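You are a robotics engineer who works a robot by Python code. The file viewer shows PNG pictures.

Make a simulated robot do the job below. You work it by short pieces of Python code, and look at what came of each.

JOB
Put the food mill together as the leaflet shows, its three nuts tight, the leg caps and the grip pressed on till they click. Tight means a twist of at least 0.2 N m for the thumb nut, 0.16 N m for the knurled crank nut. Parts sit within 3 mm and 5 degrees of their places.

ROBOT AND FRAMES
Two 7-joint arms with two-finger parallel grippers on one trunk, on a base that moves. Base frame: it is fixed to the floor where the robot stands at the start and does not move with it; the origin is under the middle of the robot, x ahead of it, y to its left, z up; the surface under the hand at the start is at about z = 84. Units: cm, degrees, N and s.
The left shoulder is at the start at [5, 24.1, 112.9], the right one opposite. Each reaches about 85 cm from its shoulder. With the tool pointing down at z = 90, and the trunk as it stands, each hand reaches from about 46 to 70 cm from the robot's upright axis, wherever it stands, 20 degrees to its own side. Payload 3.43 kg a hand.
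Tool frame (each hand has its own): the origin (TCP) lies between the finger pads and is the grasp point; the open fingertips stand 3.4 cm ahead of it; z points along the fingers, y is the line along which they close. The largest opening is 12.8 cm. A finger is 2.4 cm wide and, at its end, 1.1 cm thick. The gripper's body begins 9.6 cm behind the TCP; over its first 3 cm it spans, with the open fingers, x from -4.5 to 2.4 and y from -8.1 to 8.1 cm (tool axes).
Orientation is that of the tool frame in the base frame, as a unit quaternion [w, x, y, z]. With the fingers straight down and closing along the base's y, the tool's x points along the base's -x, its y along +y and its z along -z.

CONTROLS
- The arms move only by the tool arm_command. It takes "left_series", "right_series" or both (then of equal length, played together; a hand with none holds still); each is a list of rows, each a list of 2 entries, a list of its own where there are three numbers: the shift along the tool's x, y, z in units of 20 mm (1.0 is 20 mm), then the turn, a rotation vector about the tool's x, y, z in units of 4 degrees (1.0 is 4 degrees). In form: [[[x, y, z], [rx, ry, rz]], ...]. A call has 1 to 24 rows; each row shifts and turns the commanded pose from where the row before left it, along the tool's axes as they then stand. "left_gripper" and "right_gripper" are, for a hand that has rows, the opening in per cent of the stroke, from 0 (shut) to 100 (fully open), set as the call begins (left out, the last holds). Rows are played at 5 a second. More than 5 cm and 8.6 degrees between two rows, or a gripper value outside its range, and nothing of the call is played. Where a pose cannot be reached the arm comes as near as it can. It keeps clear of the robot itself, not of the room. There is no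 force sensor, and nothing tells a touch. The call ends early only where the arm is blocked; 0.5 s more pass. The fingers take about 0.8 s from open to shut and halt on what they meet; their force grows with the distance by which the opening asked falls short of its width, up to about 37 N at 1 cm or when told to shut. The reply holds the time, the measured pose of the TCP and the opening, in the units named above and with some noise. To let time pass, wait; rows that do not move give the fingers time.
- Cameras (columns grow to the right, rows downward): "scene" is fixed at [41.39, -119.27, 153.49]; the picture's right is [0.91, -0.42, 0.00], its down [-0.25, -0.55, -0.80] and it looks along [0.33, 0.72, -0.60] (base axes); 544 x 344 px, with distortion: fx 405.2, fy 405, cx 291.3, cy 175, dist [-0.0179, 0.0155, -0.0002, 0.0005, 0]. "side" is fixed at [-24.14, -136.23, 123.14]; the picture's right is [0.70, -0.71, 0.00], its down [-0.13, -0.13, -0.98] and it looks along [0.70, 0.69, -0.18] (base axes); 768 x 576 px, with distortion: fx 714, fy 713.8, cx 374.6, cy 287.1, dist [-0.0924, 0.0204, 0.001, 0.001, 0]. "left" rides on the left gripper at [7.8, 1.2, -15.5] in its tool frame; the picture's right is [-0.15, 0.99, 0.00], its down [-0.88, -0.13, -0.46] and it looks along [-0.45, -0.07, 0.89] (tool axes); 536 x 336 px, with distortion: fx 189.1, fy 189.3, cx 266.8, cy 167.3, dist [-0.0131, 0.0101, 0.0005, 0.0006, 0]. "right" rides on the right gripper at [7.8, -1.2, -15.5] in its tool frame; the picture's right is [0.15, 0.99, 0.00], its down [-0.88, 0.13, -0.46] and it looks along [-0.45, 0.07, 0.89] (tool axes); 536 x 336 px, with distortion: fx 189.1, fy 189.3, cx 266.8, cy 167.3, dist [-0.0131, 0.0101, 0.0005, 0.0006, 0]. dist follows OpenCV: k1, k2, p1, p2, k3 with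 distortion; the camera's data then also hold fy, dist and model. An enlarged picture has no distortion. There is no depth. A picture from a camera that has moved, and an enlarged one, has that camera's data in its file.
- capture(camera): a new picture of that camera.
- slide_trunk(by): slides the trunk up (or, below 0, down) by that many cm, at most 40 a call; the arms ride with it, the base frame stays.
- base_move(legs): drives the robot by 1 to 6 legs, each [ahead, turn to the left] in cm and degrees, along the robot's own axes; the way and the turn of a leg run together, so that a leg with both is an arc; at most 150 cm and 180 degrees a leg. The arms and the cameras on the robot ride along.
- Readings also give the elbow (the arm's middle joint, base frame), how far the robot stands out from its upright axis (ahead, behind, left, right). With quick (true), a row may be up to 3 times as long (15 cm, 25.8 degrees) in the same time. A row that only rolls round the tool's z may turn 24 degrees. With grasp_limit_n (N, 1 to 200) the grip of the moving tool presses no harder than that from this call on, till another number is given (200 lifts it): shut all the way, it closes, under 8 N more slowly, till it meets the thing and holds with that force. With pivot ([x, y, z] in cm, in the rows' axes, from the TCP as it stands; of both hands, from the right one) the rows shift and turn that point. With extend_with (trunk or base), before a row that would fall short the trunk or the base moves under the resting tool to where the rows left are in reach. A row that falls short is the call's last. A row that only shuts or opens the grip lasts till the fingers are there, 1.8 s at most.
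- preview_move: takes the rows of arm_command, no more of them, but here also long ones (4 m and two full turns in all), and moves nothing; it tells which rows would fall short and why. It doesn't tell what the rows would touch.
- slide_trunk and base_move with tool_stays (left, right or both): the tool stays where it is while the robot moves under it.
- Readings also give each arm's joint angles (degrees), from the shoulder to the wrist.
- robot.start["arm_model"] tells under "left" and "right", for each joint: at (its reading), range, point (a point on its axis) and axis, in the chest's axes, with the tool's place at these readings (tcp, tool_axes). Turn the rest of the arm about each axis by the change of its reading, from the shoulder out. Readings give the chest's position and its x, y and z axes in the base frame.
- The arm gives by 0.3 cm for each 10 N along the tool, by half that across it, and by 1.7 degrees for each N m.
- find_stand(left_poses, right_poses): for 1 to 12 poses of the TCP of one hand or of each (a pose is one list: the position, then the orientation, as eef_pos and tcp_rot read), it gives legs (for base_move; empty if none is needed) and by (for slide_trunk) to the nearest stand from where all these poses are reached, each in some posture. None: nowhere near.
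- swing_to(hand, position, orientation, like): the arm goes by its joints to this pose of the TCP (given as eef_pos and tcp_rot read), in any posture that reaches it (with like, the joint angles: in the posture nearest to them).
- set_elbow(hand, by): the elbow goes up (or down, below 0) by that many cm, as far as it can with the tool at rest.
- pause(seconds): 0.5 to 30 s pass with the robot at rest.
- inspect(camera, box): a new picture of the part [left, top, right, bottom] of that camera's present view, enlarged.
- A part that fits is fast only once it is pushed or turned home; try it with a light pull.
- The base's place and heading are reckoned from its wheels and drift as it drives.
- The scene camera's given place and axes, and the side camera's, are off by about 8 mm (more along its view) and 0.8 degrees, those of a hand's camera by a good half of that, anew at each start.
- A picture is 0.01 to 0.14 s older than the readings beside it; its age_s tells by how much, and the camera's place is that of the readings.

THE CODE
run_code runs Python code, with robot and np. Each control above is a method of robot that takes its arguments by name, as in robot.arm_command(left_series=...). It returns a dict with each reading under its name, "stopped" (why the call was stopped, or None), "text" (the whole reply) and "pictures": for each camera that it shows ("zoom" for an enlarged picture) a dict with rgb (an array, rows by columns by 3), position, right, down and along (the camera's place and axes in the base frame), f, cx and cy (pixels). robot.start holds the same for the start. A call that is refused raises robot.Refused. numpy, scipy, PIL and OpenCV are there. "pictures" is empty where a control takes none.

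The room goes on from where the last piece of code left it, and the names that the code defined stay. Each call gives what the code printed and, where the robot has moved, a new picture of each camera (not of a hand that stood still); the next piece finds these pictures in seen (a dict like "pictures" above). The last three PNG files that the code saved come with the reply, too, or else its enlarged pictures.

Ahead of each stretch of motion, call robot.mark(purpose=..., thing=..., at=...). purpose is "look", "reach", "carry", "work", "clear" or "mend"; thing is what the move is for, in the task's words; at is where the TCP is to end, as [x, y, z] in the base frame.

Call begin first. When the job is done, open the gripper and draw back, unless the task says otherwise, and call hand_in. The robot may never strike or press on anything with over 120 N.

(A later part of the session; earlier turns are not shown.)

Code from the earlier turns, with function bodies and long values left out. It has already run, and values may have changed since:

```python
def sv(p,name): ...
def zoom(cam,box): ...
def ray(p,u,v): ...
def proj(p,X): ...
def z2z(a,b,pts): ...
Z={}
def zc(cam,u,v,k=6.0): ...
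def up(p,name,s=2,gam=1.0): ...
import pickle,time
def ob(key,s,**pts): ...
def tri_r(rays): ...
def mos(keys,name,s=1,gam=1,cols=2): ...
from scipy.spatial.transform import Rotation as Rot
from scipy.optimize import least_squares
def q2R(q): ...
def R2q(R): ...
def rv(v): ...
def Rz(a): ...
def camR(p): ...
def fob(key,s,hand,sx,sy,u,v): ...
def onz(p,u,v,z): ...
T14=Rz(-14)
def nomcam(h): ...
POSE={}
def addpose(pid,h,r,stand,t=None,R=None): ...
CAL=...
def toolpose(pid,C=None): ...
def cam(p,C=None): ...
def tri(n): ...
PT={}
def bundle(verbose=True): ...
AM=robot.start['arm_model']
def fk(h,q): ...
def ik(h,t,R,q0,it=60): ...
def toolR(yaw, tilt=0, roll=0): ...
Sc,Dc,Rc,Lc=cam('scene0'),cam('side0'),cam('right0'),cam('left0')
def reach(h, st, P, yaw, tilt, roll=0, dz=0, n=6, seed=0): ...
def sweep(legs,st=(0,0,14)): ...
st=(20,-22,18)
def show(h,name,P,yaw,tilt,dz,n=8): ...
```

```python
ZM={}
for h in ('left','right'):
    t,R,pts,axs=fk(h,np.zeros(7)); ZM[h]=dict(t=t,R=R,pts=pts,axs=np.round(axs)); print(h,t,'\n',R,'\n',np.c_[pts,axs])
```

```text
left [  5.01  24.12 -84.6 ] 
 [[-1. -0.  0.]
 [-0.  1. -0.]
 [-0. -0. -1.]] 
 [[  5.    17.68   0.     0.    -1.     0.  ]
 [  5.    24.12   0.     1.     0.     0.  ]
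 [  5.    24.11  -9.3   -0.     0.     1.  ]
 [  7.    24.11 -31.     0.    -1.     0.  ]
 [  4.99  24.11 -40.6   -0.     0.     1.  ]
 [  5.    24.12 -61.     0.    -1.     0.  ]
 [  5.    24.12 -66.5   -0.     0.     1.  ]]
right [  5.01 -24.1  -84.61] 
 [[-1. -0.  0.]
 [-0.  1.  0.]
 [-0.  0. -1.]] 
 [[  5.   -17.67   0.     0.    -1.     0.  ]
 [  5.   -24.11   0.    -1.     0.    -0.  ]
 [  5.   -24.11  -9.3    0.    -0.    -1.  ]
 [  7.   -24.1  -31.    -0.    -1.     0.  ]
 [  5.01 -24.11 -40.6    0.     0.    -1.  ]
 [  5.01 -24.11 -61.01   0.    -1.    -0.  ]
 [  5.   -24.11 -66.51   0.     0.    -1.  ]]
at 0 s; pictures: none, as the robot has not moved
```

```python
R0=np.array([[-1,0,0],[0,1,0],[0,0,-1.]])
def Ry(a): return rv([0,np.radians(a),0])
def Rx(a): return rv([np.radians(a),0,0])
RG=np.array(AM['right']['range'])
_q4=np.linspace(7.6,150,400); _w=np.array([np.array([2,0,-31.])+Ry(-a)@[-2,0,-30.] for a in _q4]); _d=np.linalg.norm(_w,axis=1)
PSI=np.radians(np.arange(0,360,5.))
def aik(h,t,R):
    s=1 if h=='left' else -1
    w=np.array(t)-23.6*R[:,2]-[5,24.11*s,0]; d=np.linalg.norm(w)
    if d>_d[0]-.05 or d<_d[-1]: return np.zeros((0,7)),np.zeros((0,3))
    q4=np.interp(-d,-_d,_q4); w0=np.array([2,0,-31.])+Ry(-q4)@[-2,0,-30.]
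    A=Rot.align_vectors([w],[w0])[0]
    U=Rot.from_rotvec(np.outer(PSI,w/d))*A
    e=U.as_euler('YXZ',degrees=True); el=U.apply([2,0,-31.])+[5,24.11*s,0]
    W=((U*Rot.from_matrix(Ry(-q4))).inv()*Rot.from_matrix(R@R0.T)).as_euler('ZYZ',degrees=True)
    wr=lambda a:(a+180)%360-180
    q1=wr(-e[:,0]-52)+52
    Q=np.vstack([np.c_[q1,s*e[:,1],s*e[:,2],np.full(len(e),q4),wr(s*W[:,0]+k*180),-W[:,1]*(1-2*k),wr(s*W[:,2]+k*180)] for k in(0,1)])
    return Q,np.vstack([el,el])
def marg(Q,j=[0,1,2,4,5]): return np.minimum(Q-RG[:,0],RG[:,1]-Q)[:,j].min(1)
def best(h,st,P,yaw,tilt,dz,roll=0,full=False):
    Qs=Rz(st[2]); t=Qs.T@(np.array(P)-[st[0],st[1],112.92+dz]); R=Qs.T@toolR(yaw,tilt,roll)
    Q,el=aik(h,t,R)
    if not len(Q): return (-99,None,None) if full else -99
    m=np.minimum(marg(Q),144-Q[:,3]); m=np.minimum(m,80-Q[:,1]+10)
    i=m.argmax(); return (m[i],Q[i].round(),el[i].round()) if full else m[i]
print(best('left',(0,0,0),[36.62,-6.98,109.47],0,0,0,full=True))
def mintilt(h,st,P,dz):
    Q=Rz(st[2]); s=Q@[5,24.1 if h=='left' else -24.1,0]+[st[0],st[1],112.9+dz]
    d=np.array(P)-s; r=np.hypot(*d[:2])
    for tl in range(0,90):
        if np.hypot(r-23.6*np.sin(np.radians(tl)),d[2]+23.6*np.cos(np.radians(tl)))<59.8: return tl
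    return 99
for st in [(23,-22,0),(23,-30,0),(23,-40,0),(21,-22,12),(21,-30,12),(20,-22,20),(20,-30,20),(20,-14,20),(19,-14,35),(19,-22,35)]:
  for dz in (0,8):
    t4=mintilt('right',st,(100.3,-67,97),dz); c3=mintilt('right',st,(103.3,-41.3,88),dz); nb=mintilt('right',st,(90.3,-56.7,88),dz)
    pl=mintilt('left',st,(67,29,89),dz); sv_=mintilt('left',st,(74.4,7.5,89),dz)
    f=lambda P,tl:max((round(best('right',st,P,y,tl,dz)),y) for y in range(-90,181,30))
    print(st,dz,'tilt l4,cap3,nutB',t4,c3,nb,'L',pl,sv_,'| FR',f((69,-32.4,100),t4),'FL',f((68.5,-10.8,100),t4),'NL',f((53.3,-11,108),c3),'NR0',f((54,-33,108),0),'NR15',f((54,-33,100),15),'nutR',round(best('right',st,(61,-31,108),0,0,dz)),'Lmill',round(best('left',st,(61,-22,116),0,0,dz)))
```

```text
(np.float64(23.12513648086596), array([126.,   0., -94.,  82., 126., -92.,  81.]), array([30., 22., 18.]))
(23, -22, 0) 0 tilt l4,cap3,nutB 42 44 9 L 0 0 | FR (39, 90) FL (43, 90) NL (41, 120) NR0 (25, 180) NR15 (29, 180) nutR 31 Lmill 25
(23, -22, 0) 8 tilt l4,cap3,nutB 43 52 11 L 0 0 | FR (41, 90) FL (43, 90) NL (37, 120) NR0 (17, 180) NR15 (26, 180) nutR 33 Lmill 32
(23, -30, 0) 0 tilt l4,cap3,nutB 36 47 7 L 0 0 | FR (44, 90) FL (25, 90) NL (33, 90) NR0 (31, 180) NR15 (37, 180) nutR 33 Lmill 22
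(23, -30, 0) 8 tilt l4,cap3,nutB 36 60 9 L 0 0 | FR (45, 120) FL (25, 90) NL (35, 120) NR0 (27, 180) NR15 (34, 180) nutR 37 Lmill 31
(23, -40, 0) 0 tilt l4,cap3,nutB 33 60 8 L 0 0 | FR (43, 90) FL (2, 60) NL (21, 90) NR0 (25, 180) NR15 (35, 120) nutR 19 Lmill 19
(23, -40, 0) 8 tilt l4,cap3,nutB 33 99 10 L 1 0 | FR (44, 90) FL (3, 60) NL (27, 90) NR0 (25, 180) NR15 (34, 120) nutR 21 Lmill 26
(21, -22, 12) 0 tilt l4,cap3,nutB 35 34 3 L 0 0 | FR (35, 120) FL (46, 90) NL (39, 150) NR0 (19, 180) NR15 (22, 180) nutR 27 Lmill 16
(21, -22, 12) 8 tilt l4,cap3,nutB 35 38 4 L 0 0 | FR (34, 120) FL (47, 120) NL (44, 150) NR0 (11, 180) NR15 (18, 180) nutR 26 Lmill 20
(21, -30, 12) 0 tilt l4,cap3,nutB 29 36 0 L 0 0 | FR (39, 120) FL (36, 90) NL (39, 120) NR0 (28, 180) NR15 (30, 180) nutR 30 Lmill 25
(21, -30, 12) 8 tilt l4,cap3,nutB 29 41 2 L 0 0 | FR (44, 120) FL (37, 90) NL (42, 120) NR0 (20, 180) NR15 (27, 180) nutR 35 Lmill 31
(20, -22, 20) 0 tilt l4,cap3,nutB 31 27 0 L 0 0 | FR (23, 120) FL (44, 120) NL (39, 150) NR0 (15, 180) NR15 (16, 180) nutR 24 Lmill 5
(20, -22, 20) 8 tilt l4,cap3,nutB 31 31 0 L 0 0 | FR (29, 150) FL (49, 120) NL (41, 150) NR0 (6, 180) NR15 (13, 180) nutR 20 Lmill 9
(20, -30, 20) 0 tilt l4,cap3,nutB 25 29 0 L 4 0 | FR (36, 120) FL (45, 90) NL (44, 120) NR0 (23, 180) NR15 (24, 180) nutR 29 Lmill 18
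(20, -30, 20) 8 tilt l4,cap3,nutB 24 33 0 L 6 1 | FR (36, 120) FL (45, 90) NL (40, 150) NR0 (15, 180) NR15 (21, 180) nutR 29 Lmill 22
(20, -14, 20) 0 tilt l4,cap3,nutB 39 28 4 L 0 0 | FR (20, 90) FL (40, 120) NL (35, 150) NR0 (9, 180) NR15 (13, 180) nutR 13 Lmill -99
(20, -14, 20) 8 tilt l4,cap3,nutB 40 32 6 L 0 0 | FR (26, 90) FL (39, 120) NL (32, 180) NR0 (2, 180) NR15 (10, 180) nutR 16 Lmill -7
(19, -14, 35) 0 tilt l4,cap3,nutB 35 19 0 L 4 14 | FR (29, 90) FL (28, 150) NL (27, 180) NR0 (1, 180) NR15 (5, 180) nutR -2 Lmill -99
(19, -14, 35) 8 tilt l4,cap3,nutB 35 21 1 L 5 15 | FR (28, 120) FL (29, 150) NL (24, -90) NR0 (-5, 180) NR15 (1, 180) nutR 5 Lmill -99
(19, -22, 35) 0 tilt l4,cap3,nutB 25 17 0 L 12 14 | FR (19, 120) FL (35, 120) NL (32, 150) NR0 (5, 180) NR15 (6, 180) nutR 9 Lmill -99
(19, -22, 35) 8 tilt l4,cap3,nutB 24 19 0 L 13 16 | FR (20, 90) FL (38, 150) NL (33, 180) NR0 (-3, 180) NR15 (3, 180) nutR 10 Lmill -14
at 0 s; pictures: none, as the robot has not moved
```

```python
for uv in [(125,48),(125,37),(92,30),(92,0),(0,35),(200,0),(300,0),(0,78),(65,100)]:
    print(uv,[ (onz(Rc,*uv,z)@T14).round() for z in (0,45)])
from scipy.optimize import fsolve
for turn,arc in [(-80,14),(-84,16),(-84,18),(-88,20),(-82,13)]:
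    for d in (18,20,22):
        print(turn,d,arc,sweep([[0,turn],[d,0],[arc,-turn]]))
```

```text
(125, 48) [array([  57., -119.,    0.]), array([ 49., -91.,  45.])]
(125, 37) [array([  51., -120.,    0.]), array([ 46., -92.,  45.])]
(92, 30) [array([  55., -137.,    0.]), array([  48., -103.,   45.])]
(92, 0) [array([  41., -137.,    0.]), array([  39., -103.,   45.])]
(0, 35) [array([  79., -183.,    0.]), array([  64., -133.,   45.])]
(200, 0) [array([ 18., -84.,   0.]), array([ 24., -68.,  45.])]
(300, 0) [array([ -3., -34.,   0.]), array([ 10., -35.,  45.])]
(0, 78) [array([ 105., -188.,    0.]), array([  80., -136.,   45.])]
(65, 100) [array([ 103., -154.,    0.]), array([  80., -114.,   45.])]
-80 18 14 (array([ 18.91, -22.09,  14.  ]), np.float64(41.1))
-80 20 14 (array([ 19.72, -23.92,  14.  ]), np.float64(41.9))
-80 22 14 (array([ 20.53, -25.75,  14.  ]), np.float64(42.7))
-84 18 16 (array([ 19.05, -23.77,  14.  ]), np.float64(41.2))
-84 20 16 (array([ 19.74, -25.65,  14.  ]), np.float64(41.9))
-84 22 16 (array([ 20.42, -27.53,  14.  ]), np.float64(42.6))
-84 18 18 (array([ 20.66, -24.63,  14.  ]), np.float64(42.8))
-84 20 18 (array([ 21.35, -26.51,  14.  ]), np.float64(43.5))
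-84 22 18 (array([ 22.03, -28.39,  14.  ]), np.float64(44.2))
-88 18 20 (array([ 20.63, -26.35,  14.  ]), np.float64(42.8))
-88 20 20 (array([ 21.18, -28.27,  14.  ]), np.float64(43.4))
-88 22 20 (array([ 21.73, -30.19,  14.  ]), np.float64(43.9))
-82 18 13 (array([ 17.36, -22.1 ,  14.  ]), np.float64(39.5))
-82 20 13 (array([ 18.11, -23.95,  14.  ]), np.float64(40.3))
-82 22 13 (array([ 18.86, -25.81,  14.  ]), np.float64(41.0))
at 0 s; pictures: none, as the robot has not moved
```

```python
robot.mark(purpose='reach',thing='bowl',at=[36.6,-7,116.4])
r=robot.slide_trunk(by=7); print(r['text']); LAST=r
a=zc('right',400,40,2.5); b=zc('left',280,40,2.5)
mos([a['rgb'],b['rgb']],'a.png',1,.5)
Z['rw2']=a;Z['lw2']=b; a.update(cam='right',pid='R1'); b.update(cam='left',pid='L1')
addpose('R1','right',r,0);addpose('L1','left',r,0)
```

```text
time: 1.4
left_eef_pos: [36.7, -7.08, 116.39]
left_tcp_rot: [0.0, -0.002, 1.0, 0.0]
left_gripper_width: 12.83
left_joint angles: [113.5, -0.3, -79.4, 82.0, -67.6, 102.7, -92.9]
left_elbow: [33.14, 22.02, 132.61]
right_eef_pos: [32.4, -43.77, 122.57]
right_tcp_rot: [0.0, 0.0, 1.0, 0.0]
right_gripper_width: 12.82
right_joint angles: [8.7, 123.1, 13.7, 98.9, 127.4, -104.8, 15.5]
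right_elbow: [4.02, -49.82, 137.28]
trunk travel left (down, up): [-37.0, 3.1]
robot x, y, heading: [0.15, -0.01, -0.3]
stands out: [41.2, 28.0, 29.3, 56.7]
chest position: [0.05, -0.01, 120.0]
chest axes: [[1.0, 0.0, -0.0002], [0.0, 1.0, 0.0001], [0.0002, -0.0001, 1.0]]
at 1 s; pictures: scene, right, left, side, a.png
```

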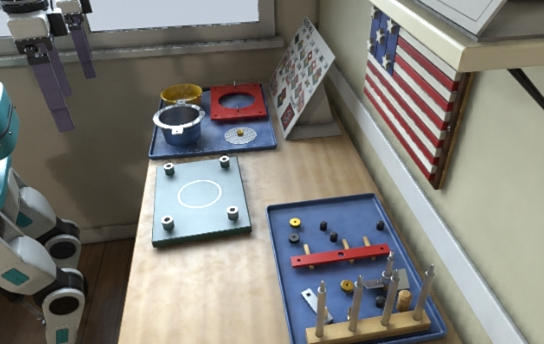

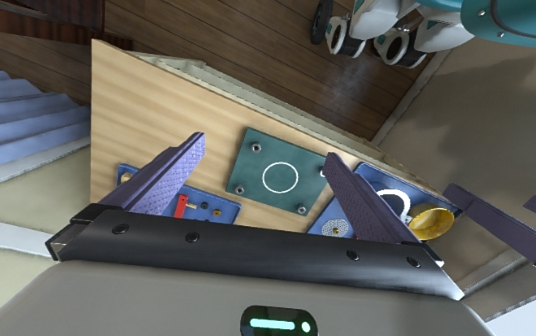

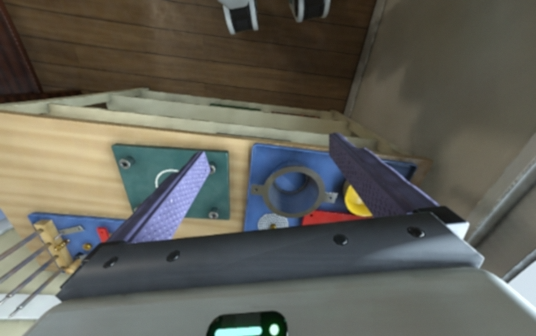

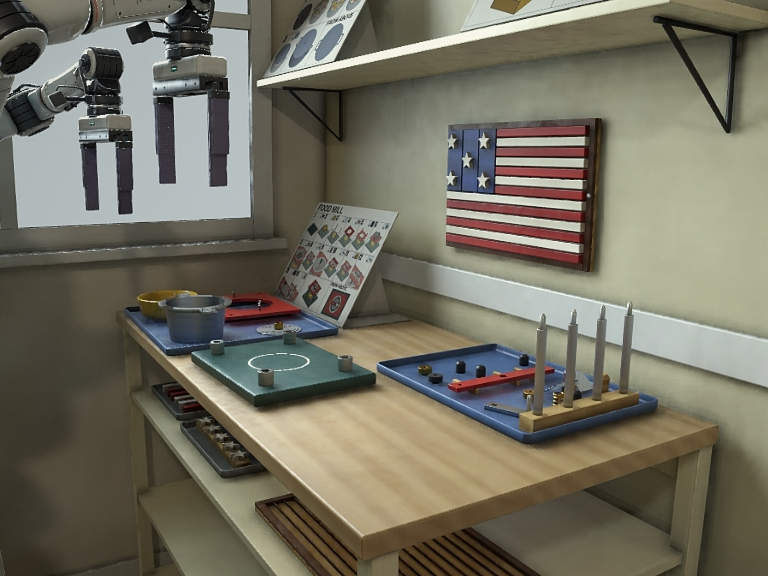

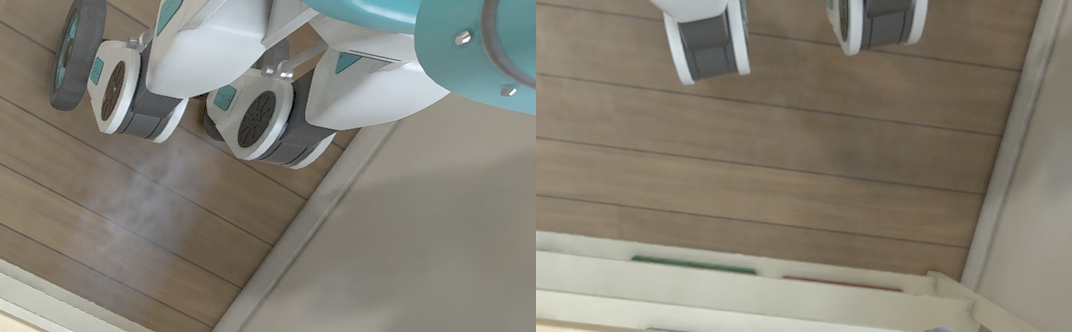

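```python
for a,b in [((105,133),(687-536,85)),((298,169),(912-536,44))]:
    print(tri_r([ray(cam('rw2'),*a),ray(cam('lw2'),*b)]))
legs=[[0,-80],[26,0],[14,80]]
print(sweep(legs))
robot.mark(purpose='reach',thing='bowl',at=[50.7,-41,116.4])
r=robot.base_move(legs=legs); print(r['text']); LAST=r
```

```text
(array([ 14.11, -17.58,  41.68]), [np.float64(0.16027130575754994), np.float64(0.1602713057575464)])
(array([14.38, 17.36, 44.37]), [np.float64(0.22820095189314119), np.float64(0.22820095189313708)])
(array([ 22.16, -29.4 ,  14.  ]), np.float64(44.3))
time: 13.8
left_eef_pos: [44.94, -51.12, 116.32]
left_tcp_rot: [0.0, 0.14, 0.99, -0.001]
left_gripper_width: 12.83
left_joint angles: [113.5, -0.3, -79.3, 82.0, -67.6, 102.8, -92.9]
left_elbow: [49.85, -22.31, 132.65]
right_eef_pos: [30.82, -85.22, 122.64]
right_tcp_rot: [0.0, 0.141, 0.99, -0.001]
right_gripper_width: 12.82
right_joint angles: [8.7, 123.2, 13.8, 98.7, 127.4, -104.9, 15.4]
right_elbow: [2.17, -83.27, 137.46]
trunk travel left (down, up): [-37.1, 3.1]
robot x, y, heading: [11.7, -33.81, -16.3]
stands out: [41.2, 28.0, 29.3, 56.7]
chest position: [11.87, -34.29, 119.93]
chest axes: [[0.9607, -0.2776, 0.0], [0.2776, 0.9607, 0.0], [0.0, 0.0, 1.0]]
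stopped in leg 3: the robot was blocked (the scanner: something stands in the base's way); the commanded pose is now the measured one
at 14 s; pictures: scene, right, left, side
```

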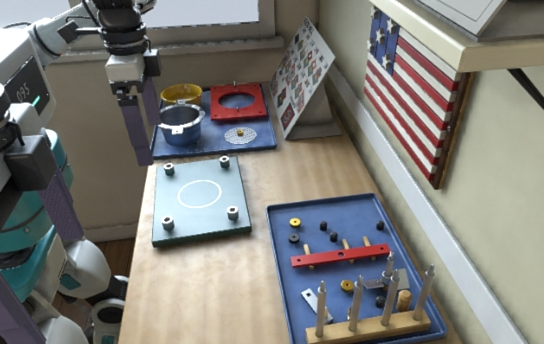

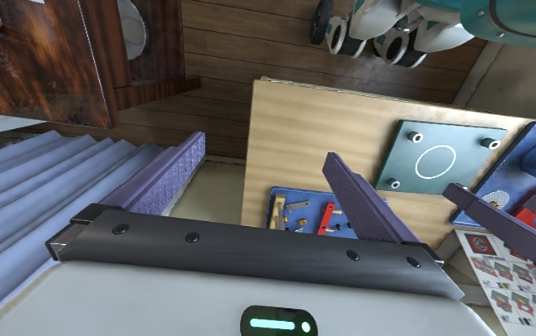

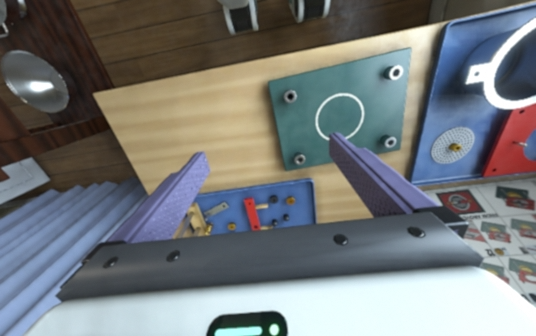

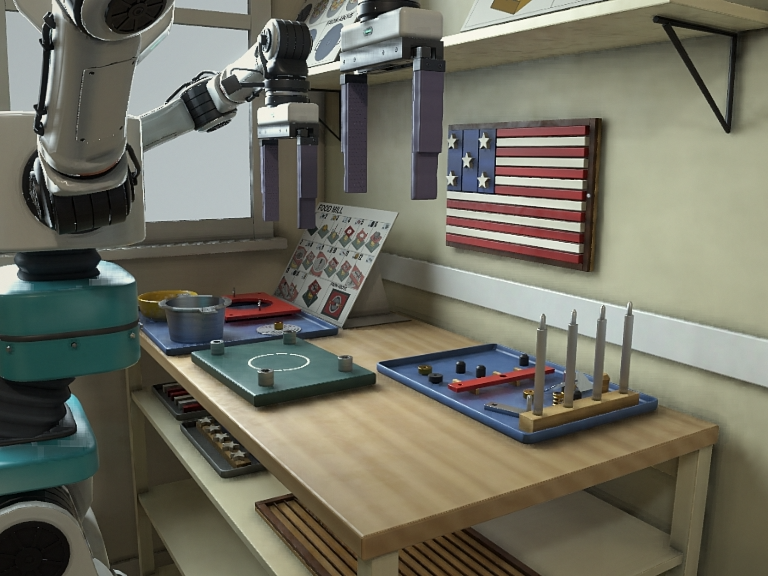

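```python
print(LAST['text'][:60]); print(np.array([11.8,-34.1,0])@T14)
addpose('R2','right',LAST,1);addpose('L2','left',LAST,1)
def hz(key,h,u,v,k,pid):
    p=zc(h,u,v,k); p.update(cam=h,pid=pid); Z[key]=p; return p
up(hz('l2a','left',345,110,3,'L2'),'a.png',2,.8)
up(hz('l2b','left',245,205,4,'L2'),'b.png',2,.8)
up(hz('r2a','right',305,205,6,'R2'),'c.png',2,.8)
```

```text
time: 13.8
left_eef_pos: [44.94, -51.12, 116.32]
left_tcp_ro
[ 19.7  -30.23   0.  ]
at 14 s; pictures: a.png, b.png, c.png
```

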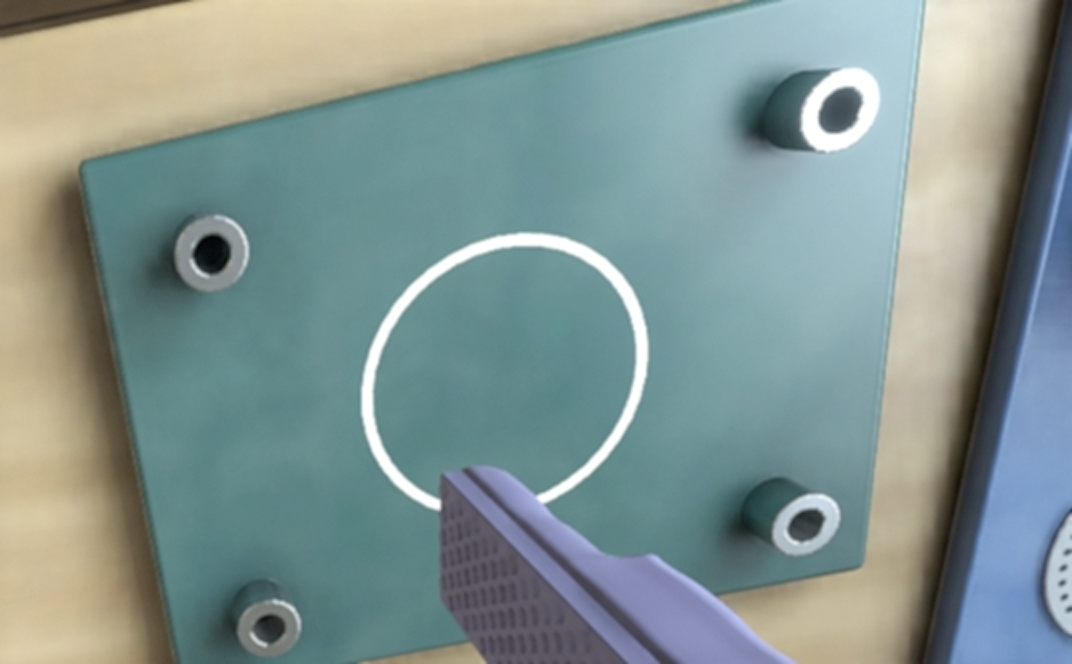

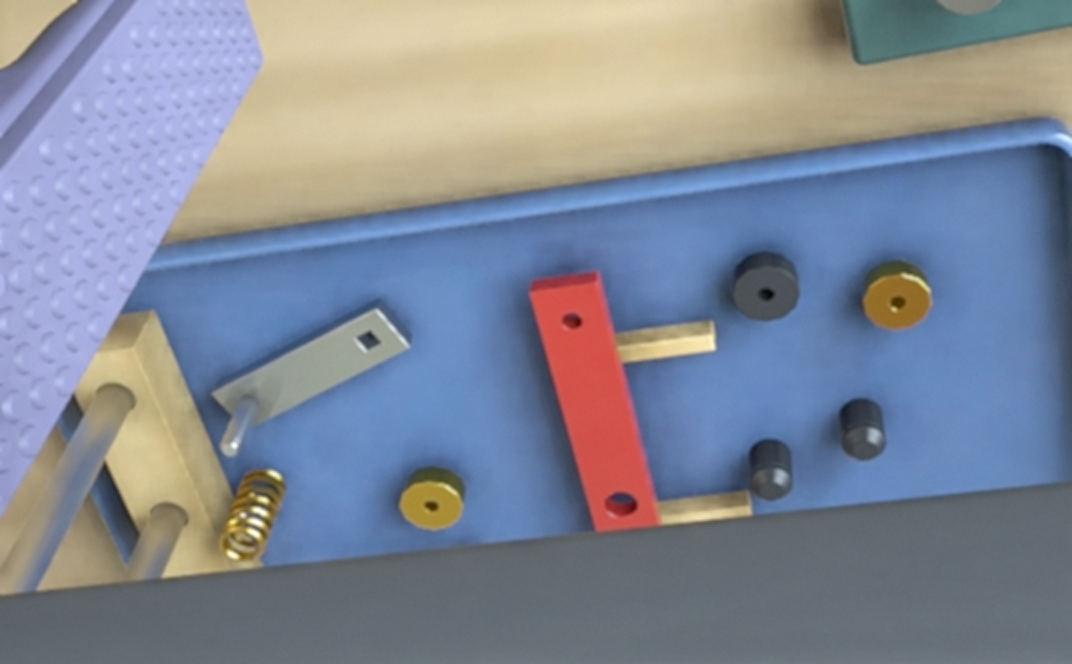

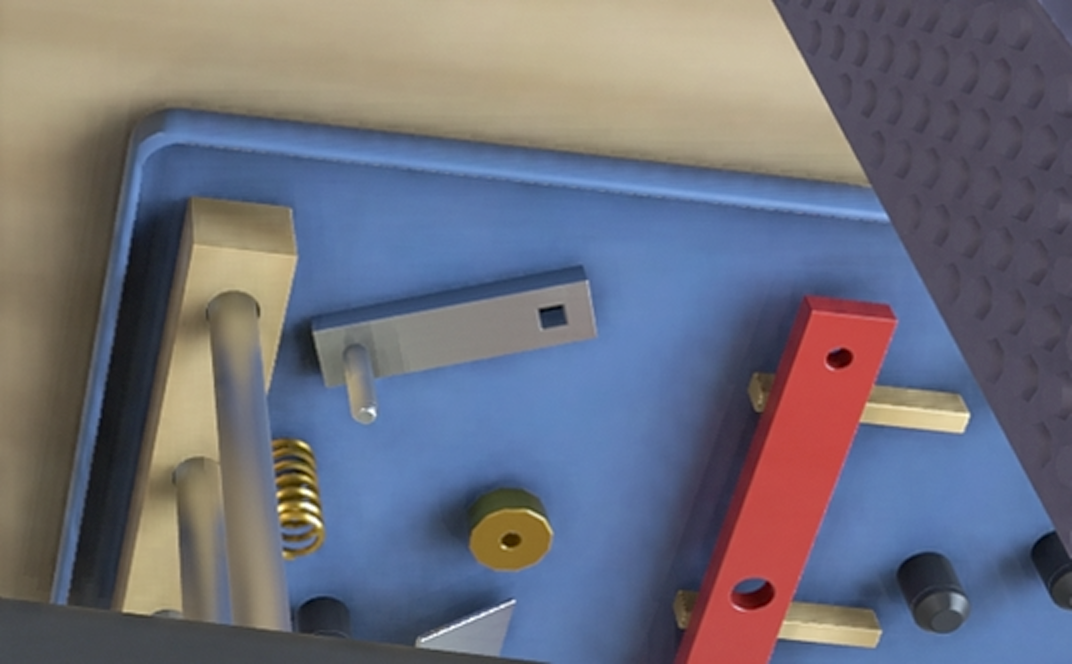

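```python
ob('l2a',2,kNR=(211.5,253.5),kNL=(840,110),kFR=(268,627),kFL=(806,524))
ob('l2b',2,nutA=(897,302),nutC=(766,293),nutB=(431,506),barN=(571,320),barC=(621,503),csq=(367,340),cpin=(230,450),cap1=(865,448),cap2=(772,489))
ob('r2a',2,nutB=(510,540),barN=(839,357),barC=(753,594),csq=(552,316),cpin=(365,413),cap2=(945,618))
bundle()
s=CAL['st1']; Q=rv([0,0,s[2]]); ax=Q@[11.8,-34.1,0]+[s[0],s[1],0]; print('axis',ax@T14,'heading',-16.2+np.degrees(s[2])+14)
u0,v0=(ax@T14)[:2]
for th in (-2,6,12,18,24):
  st=(u0,v0,th)
  for dz in (2,7):
    t4=mintilt('right',st,(100.3,-67,97),dz); c3=mintilt('right',st,(103.3,-41.3,88),dz); nb=mintilt('right',st,(90.3,-56.7,88),dz)
    pl=mintilt('left',st,(67,29,89),dz); sv_=mintilt('left',st,(74.4,7.5,89),dz)
    print(th,dz,'tilt l4,cap3,nutB',t4,c3,nb,'L',pl,sv_,'nutR',round(best('right',st,(61,-31,108),0,0,dz)),'nutL',round(best('right',st,(61,-12,108),0,0,dz)),'Lmill',round(best('left',st,(61,-22,116),0,0,dz)))
```

```text
rms 0.442499165321573
scene [ 0.3  -0.34 -0.11] [-0.17  0.26  0.54]
side [-0.4  -0.12  0.47] [ 0.07  0.58 -0.35]
left [ 0.07 -0.04  0.27] [ 0.08 -0.13 -0.07]
right [-0.02 -0.17  0.01] [-0.34  0.24 -0.51]
fing [1.18 0.14 3.4 ] [('st1', array([0.19, 0.81]), np.float64(-0.22396828746968914))]
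axis [ 19.57 -29.47   0.  ] heading -2.4239682874696875
-2 2 tilt l4,cap3,nutB 50 99 18 L 0 0 nutR 32 nutL -4 Lmill 25
-2 7 tilt l4,cap3,nutB 52 99 19 L 0 0 nutR 34 nutL -2 Lmill 31
6 2 tilt l4,cap3,nutB 39 53 9 L 0 0 nutR 33 nutL 9 Lmill 26
6 7 tilt l4,cap3,nutB 40 99 11 L 0 0 nutR 36 nutL 10 Lmill 30
12 2 tilt l4,cap3,nutB 33 42 4 L 0 0 nutR 32 nutL 17 Lmill 25
12 7 tilt l4,cap3,nutB 33 46 5 L 0 0 nutR 34 nutL 19 Lmill 29
18 2 tilt l4,cap3,nutB 27 33 0 L 2 0 nutR 31 nutL 25 Lmill 20
18 7 tilt l4,cap3,nutB 27 36 0 L 3 0 nutR 31 nutL 27 Lmill 23
24 2 tilt l4,cap3,nutB 23 26 0 L 8 5 nutR 29 nutL 31 Lmill 13
24 7 tilt l4,cap3,nutB 23 28 0 L 9 6 nutR 26 nutL 33 Lmill 16
at 14 s; pictures: none, as the robot has not moved
```

```python
robot.mark(purpose='reach',thing='bowl',at=[48.9,-38.3,116.4])
r=robot.base_move(legs=[[0,21]]); print(r['text']); LAST=r
```

```text
time: 15.5
left_eef_pos: [48.83, -37.92, 116.45]
left_tcp_rot: [0.0, -0.043, 0.999, 0.0]
left_gripper_width: 12.83
left_joint angles: [113.5, -0.4, -79.3, 82.1, -67.6, 102.8, -92.8]
left_elbow: [43.19, -9.03, 132.82]
right_eef_pos: [47.87, -74.84, 122.72]
right_tcp_rot: [0.001, -0.042, 0.999, 0.0]
right_gripper_width: 12.82
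right_joint angles: [8.5, 123.2, 13.9, 98.6, 127.4, -104.9, 15.4]
right_elbow: [20.54, -83.47, 137.32]
trunk travel left (down, up): [-37.1, 3.1]
robot x, y, heading: [11.57, -34.14, 5.0]
stands out: [41.2, 28.0, 29.3, 56.7]
chest position: [11.88, -34.28, 119.93]
chest axes: [[0.9962, 0.0866, -0.0001], [-0.0866, 0.9962, -0.0002], [0.0001, 0.0002, 1.0]]
at 16 s; pictures: scene, right, left, side
```

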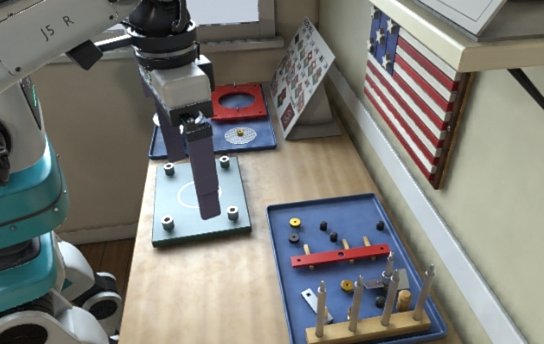

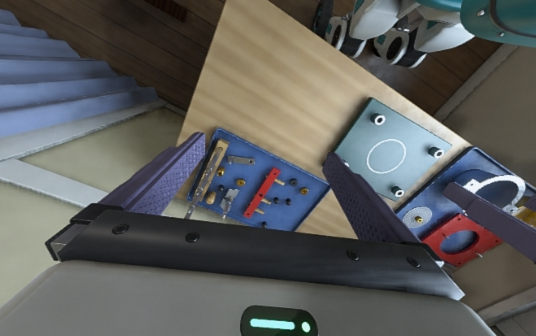

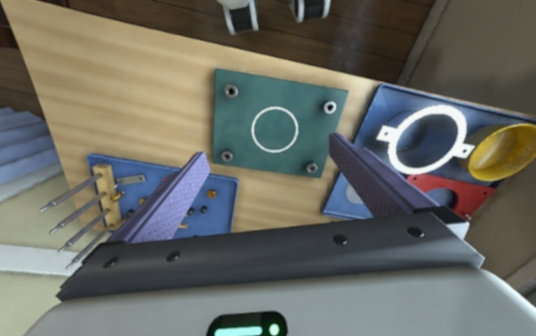

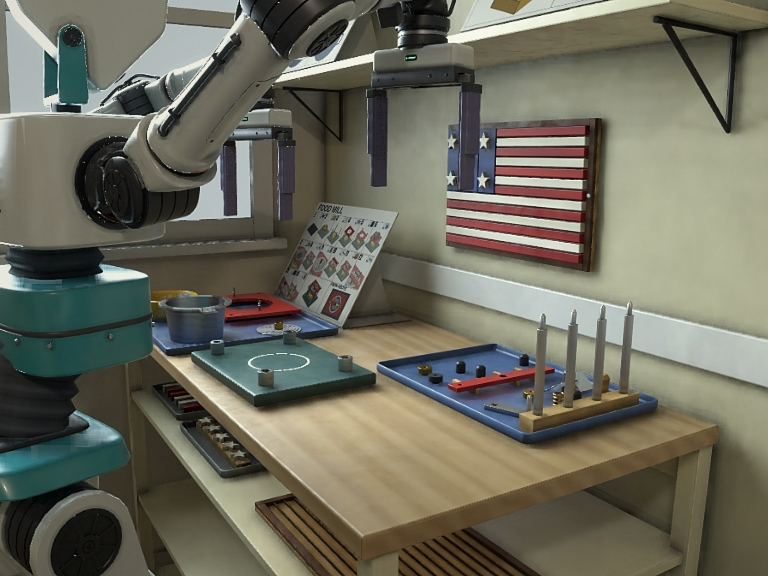

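```python
addpose('R3','right',LAST,2);addpose('L3','left',LAST,2)
up(hz('l3a','left',280,125,3,'L3'),'a.png',2,.8)
up(hz('l3b','left',455,150,3,'L3'),'b.png',2,.8)
up(hz('r3a','right',250,180,3.8,'R3'),'c.png',2,.8)
```

```text
at 16 s; pictures: a.png, b.png, c.png
```

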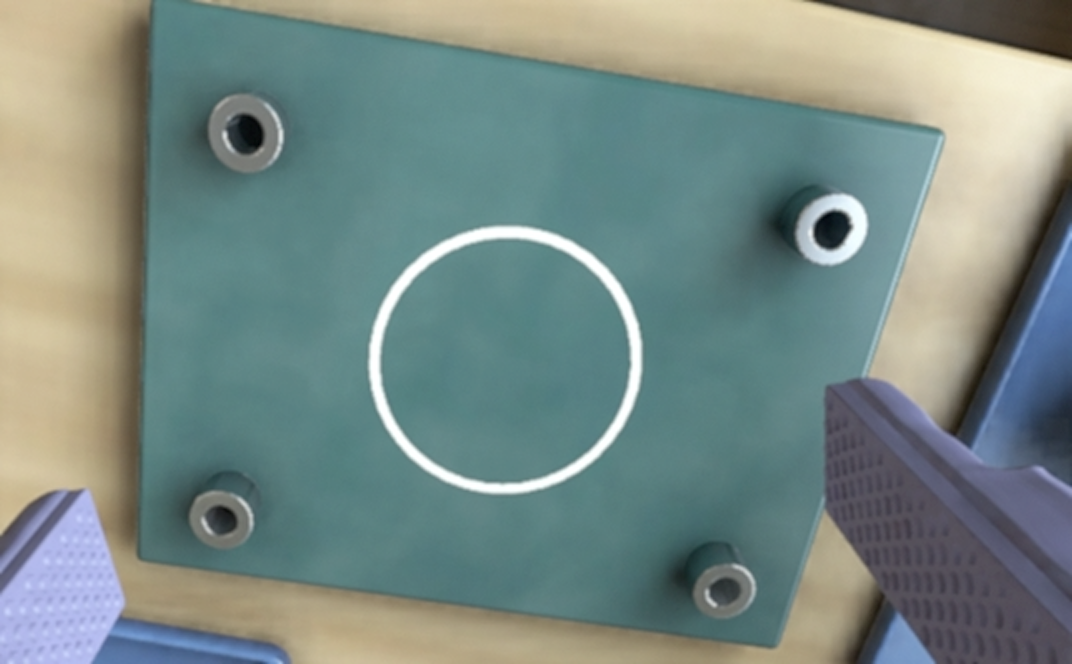

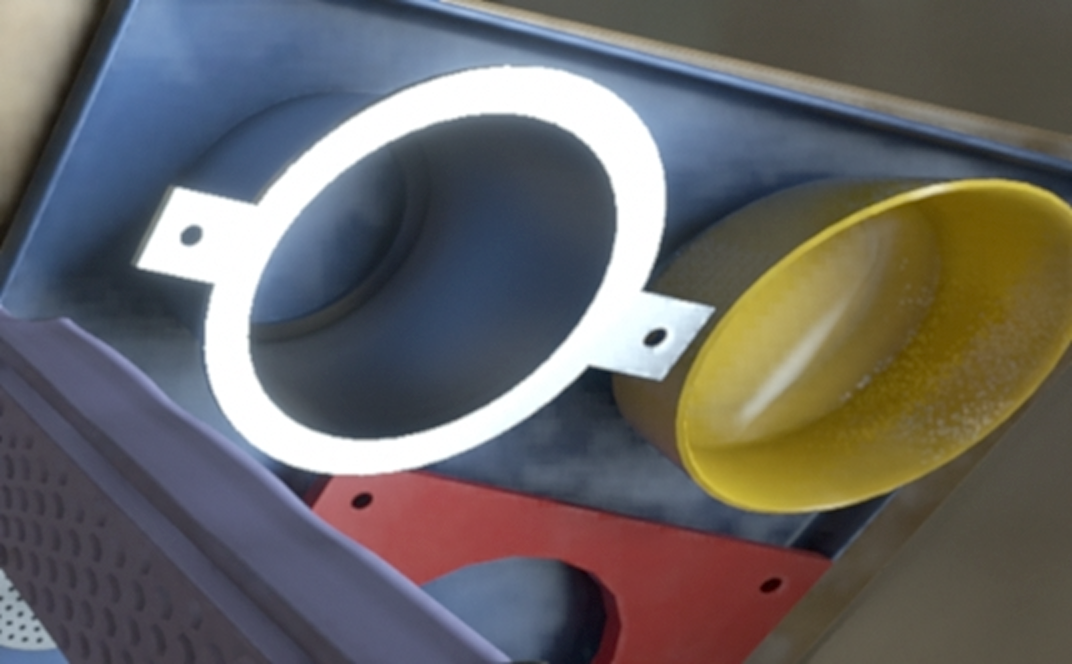

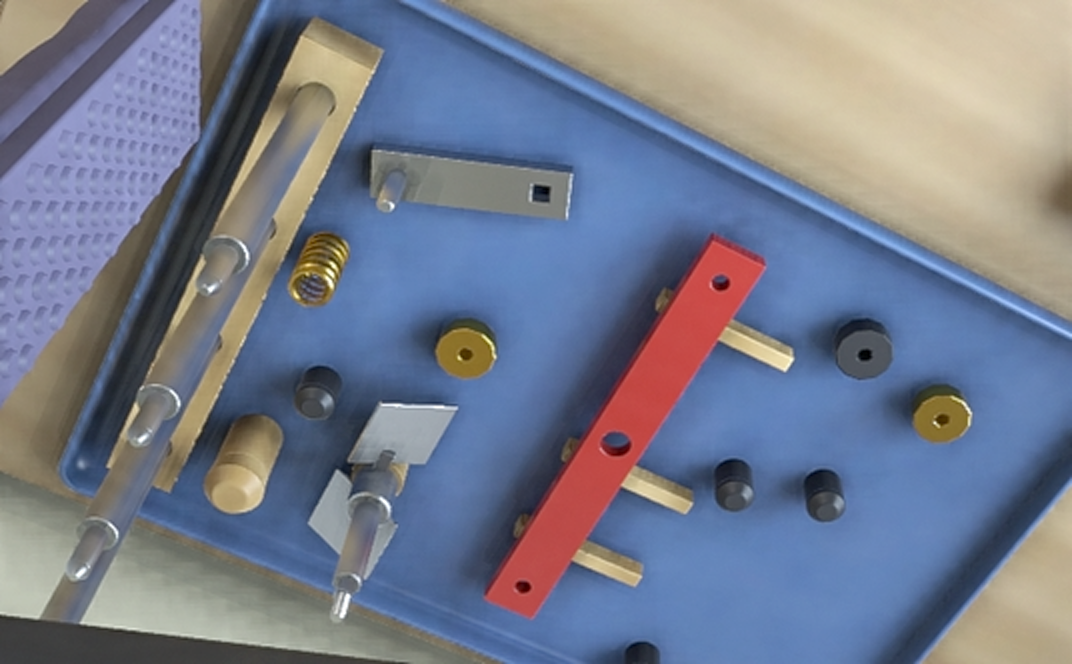

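```python
up(hz('r3b','right',435,185,2.8,'R3'),'a.png',2,.8)
def fz(key,c,u,v,k=6):
    p=zc(c,u,v,k); p['cam']=c; Z[key]=p; return p
fz('d3R','side',425,180);fz('d3L','side',255,200);mos(['d3R','d3L'],'b.png',1,.6)
up(hz('l3c','left',90,215,4,'L3'),'c.png',2,.8)
```

```text
at 16 s; pictures: a.png, b.png, c.png
```

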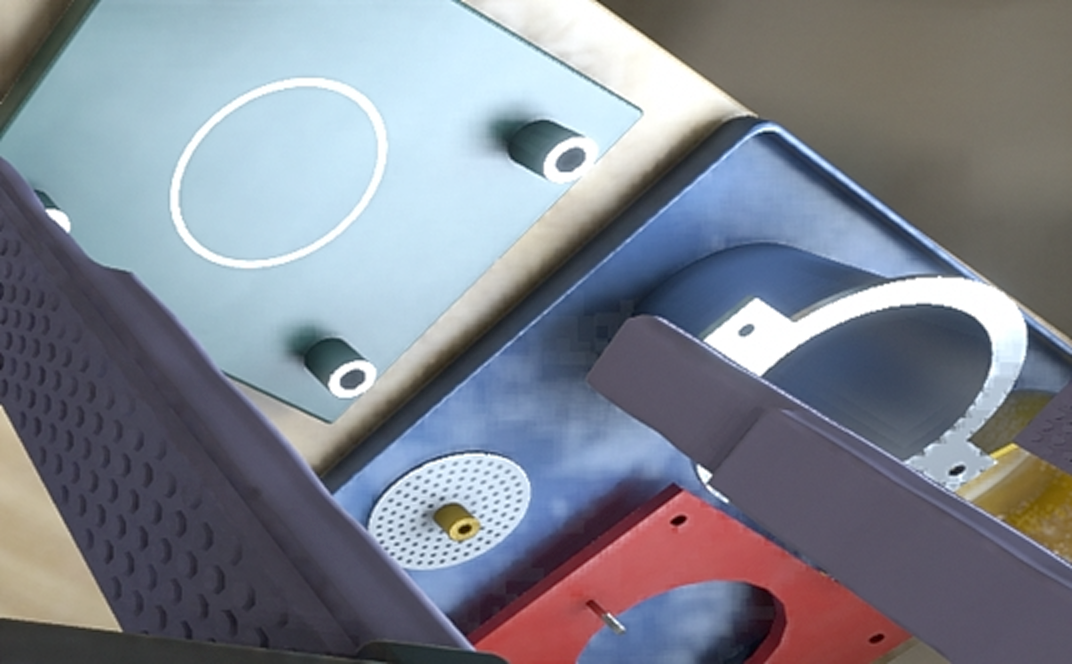

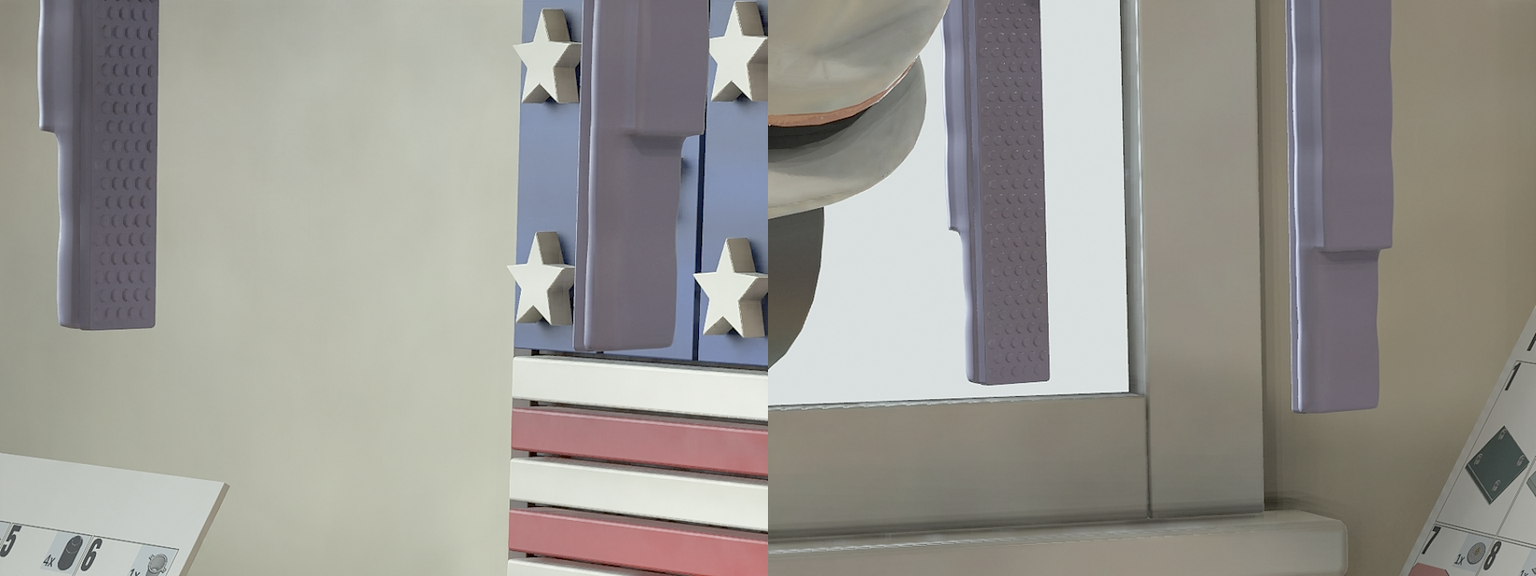

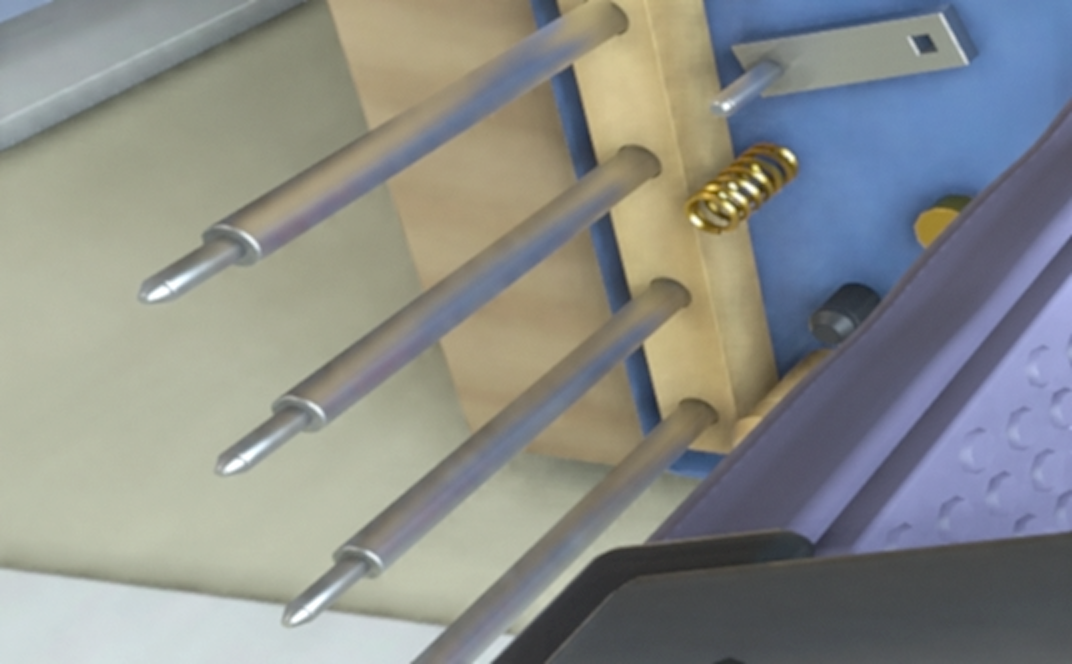

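```python
ob('l3a',2,kNR=(246,133),kNL=(832,230),kFR=(221,519),kFL=(724,590))
ob('l3b',2,hR=(191,236),hL=(654,337),pNR=(362,500),pNL=(771,584))
ob('r3a',2,l1=(206,290),l2=(139,440),l3=(75,574),cpin=(385,206),csq=(540,193),nutB=(464,354),cap4=(313,407),grip=(229,496),barN=(720,282),barC=(615,443),barF=(522,586),nutC=(864,354),nutA=(940,419),cap1=(828,510),cap2=(736,499),rot=(338,616))
ob('r3b',2,kNL=(570,159),kFL=(351,379),sv=(463,528),pNR=(678,520),pNL=(877,638),hR=(746,329),hL=(957,470))
ob('l3c',2,l1=(142,298),l2=(218,472),l3=(286,624),csq=(923,44),cpin=(719,110))
fob('d3R',1,'R3',1,1,91,330);fob('d3R',1,'R3',-1,1,156,328);fob('d3L',1,'L3',1,1,986-768,384);fob('d3L',1,'L3',-1,1,1050-768,381)
def tcp_from_cam(p):
    t0,R0c=nomcam(p['cam']); R=camR(p)@R0c.T; return np.array(p['position'])-R@t0,R
with np.printoptions(precision=3):
  for a,b,ra,rb in [('r0','l0','R0','L0'),('rw2','lw2','R1','L1'),('r2a','l2a','R2','L2'),('r3a','l3a','R3','L3')]:
    tr,Rr=tcp_from_cam(Z[a]);tl,Rl=tcp_from_cam(Z[b])
    print(tr-POSE[ra]['t'],tl-POSE[rb]['t'],'| rel cam',Rl.T@(tr-tl),'rel read',POSE[rb]['R'].T@(POSE[ra]['t']-POSE[rb]['t']),np.degrees(Rot.from_matrix(Rl.T@Rr).as_rotvec()),np.degrees(Rot.from_matrix(Rl.T@POSE[rb]['R']).as_rotvec()))
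```

```text
[-0.036  0.08   0.085] [-0.012 -0.161 -0.058] | rel cam [  4.278 -36.339  -6.38 ] rel read [  4.253 -36.582  -6.23 ] [-0.007 -0.096  0.235] [ 0.015 -0.055 -0.007]
[0.064 0.148 0.037] [-0.052 -0.091  0.077] | rel cam [  4.272 -36.441  -6.141] rel read [  4.447 -36.673  -6.18 ] [-0.053 -0.064  0.263] [ 0.003 -0.022 -0.095]
[0.002 0.135 0.024] [0.098 0.035 0.135] | rel cam [  4.291 -36.596  -6.226] rel read [  4.109 -36.691  -6.248] [ 0.048 -0.061  0.244] [ 0.145 -0.048  0.093]
[ 0.039 -0.192 -0.018] [ 0.162 -0.057 -0.005] | rel cam [  4.348 -36.809  -6.308] rel read [  4.129 -36.701  -6.27 ] [ 0.083 -0.048  0.264] [ 0.082 -0.035  0.126]
at 16 s; pictures: none, as the robot has not moved
```

```python
WSTAND=2
CAL['st0']=np.zeros(3);CAL['st1']=np.zeros(3)
t0=time.time();bundle();print(time.time()-t0)
for n in PT: print(n,PT[n],end='; ')
print();print({k:CAL[k][:3] for k in CAL if k[:2]=='p_'})
K=np.array([PT[k] for k in('kNL','kFL','kNR','kFR')]); MC=K.mean(0)
ev=(K[0]+K[1]-K[2]-K[3])/2; eu=(K[1]+K[3]-K[0]-K[2])/2
print('mill',MC,np.linalg.norm(ev),np.linalg.norm(eu),np.degrees(np.arctan2(-ev[0],ev[1])),np.degrees(np.arctan2(eu[1],eu[0])))
def fitcircle(obs,x0,fixz=None,fixr=None):
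    # obs: list of (key,scale,[(u,v)..]) on a level circle
    rays=[ray(cam(k),(u+.5)/s-.5,(v+.5)/s-.5) for k,s,pts in obs for u,v in pts]
    O=np.array([a for a,b in rays]);Dd=np.array([b for a,b in rays])
    def f(x):
        z=x[2] if fixz is None else fixz; r=x[3] if fixr is None else fixr
        P=O+Dd*((z-O[:,2])/Dd[:,2])[:,None]; n=P[:,:2]-x[:2]; d=np.linalg.norm(n,axis=1); n=n/d[:,None]
        w=np.abs(Dd[:,2])/np.sqrt(Dd[:,2]**2+((n*Dd[:,:2]).sum(1))**2)
        return np.r_[(d-r)*w,1e-4*(x-x0)]
    s=least_squares(f,np.array(x0,float)); return s.x,np.abs(s.fun).max()
print('bowl',fitcircle([('s3',2,[(253,143),(750,92),(560,8),(400,224),(300,72),(700,35),(680,178)]),('d2',1.5,[(148,306),(450,237),(300,250),(650,256),(300,343)]),('l3b',2,[(676,430),(800,513),(980,178),(740,296),(1000,426)])],[63,18,90,7]))
print('ring',fitcircle([('l3a',2,[(374,360),(636,358),(508,231),(503,488)]),('s5',2,[(394,322),(688,285),(565,210),(520,397)]),('d4',1.5,[(389,416),(725,406),(570,364)])],[54,-35,86,5]))
```

```text
rms 0.47863143737996816
scene [ 0.53 -0.15 -0.35] [-0.15  0.26  0.38]
side [ 0.18 -0.11  0.38] [ 0.08  0.49 -0.41]
left [ 0.1  -0.07  0.38] [-0.01 -0.22 -0.07]
right [-0.02 -0.2   0.1 ] [-0.41  0.26 -0.49]
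fing [1.17 0.11 3.39] [('st0', array([ 0.01, -0.58]), np.float64(0.10031777994088024)), ('st1', array([0.12, 0.27]), np.float64(-0.08076399278095292))]
35.777743101119995
kNL [ 49.07 -24.2   88.81]; kFL [ 63.92 -27.49  88.81]; kNR [ 44.44 -45.34  88.8 ]; kFR [ 59.26 -48.61  88.81]; pFL [90.39 17.97 86.73]; pNR [69.78  1.27 86.72]; pFR [84.42 -2.94 86.73]; stL [82.55 18.48 89.28]; stR [77.52  0.55 89.25]; sv [ 74.06 -11.15  86.27]; hL [59.63  5.24 92.36]; hR [ 54.56 -12.94  92.36]; l1 [ 63.38 -84.83 101.68]; l2 [ 69.38 -86.43 101.68]; nutB [ 74.1  -77.15  85.82]; cpin [ 66.71 -81.34  87.98]; csq [ 66.04 -75.49  85.18]; l3 [ 75.38 -88.02 101.68]; cap4 [ 78.05 -83.12  86.48]; l4 [ 81.29 -89.63 101.68]; nutA [ 72.38 -55.92  85.83]; nutC [ 69.98 -60.28  85.84]; cap1 [ 78.04 -59.57  86.46]; cap2 [ 78.45 -63.82  86.46]; cap3 [ 90.41 -65.34  86.46]; barN [ 67.81 -67.37  86.19]; barC [ 76.9  -69.78  86.21]; pNL [75.73 22.16 86.72]; grip [ 81.53 -85.71  89.09]; barF [ 86.19 -72.2   86.05]; rot [ 81.64 -79.83  94.74]; 
{'p_R0': array([-0.02, -0.02, -0.01]), 'p_L0': array([0.02, 0.02, 0.03]), 'p_L2': array([-0.  , -0.01,  0.03]), 'p_R2': array([0.  , 0.01, 0.  ]), 'p_L3': array([ 0.  , -0.  , -0.03]), 'p_R3': array([-0.01,  0.  , -0.03])}
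mill [ 54.17 -36.41  88.81] 21.635467030097185 15.19543977366497 -12.409787776088203 -12.44618778543587
bowl (array([62.26, 17.1 , 89.96,  7.26]), np.float64(0.10187349761178163))
ring (array([ 54.17, -36.45,  86.44,   5.39]), np.float64(0.026311082561222512))
at 16 s; pictures: none, as the robot has not moved
```

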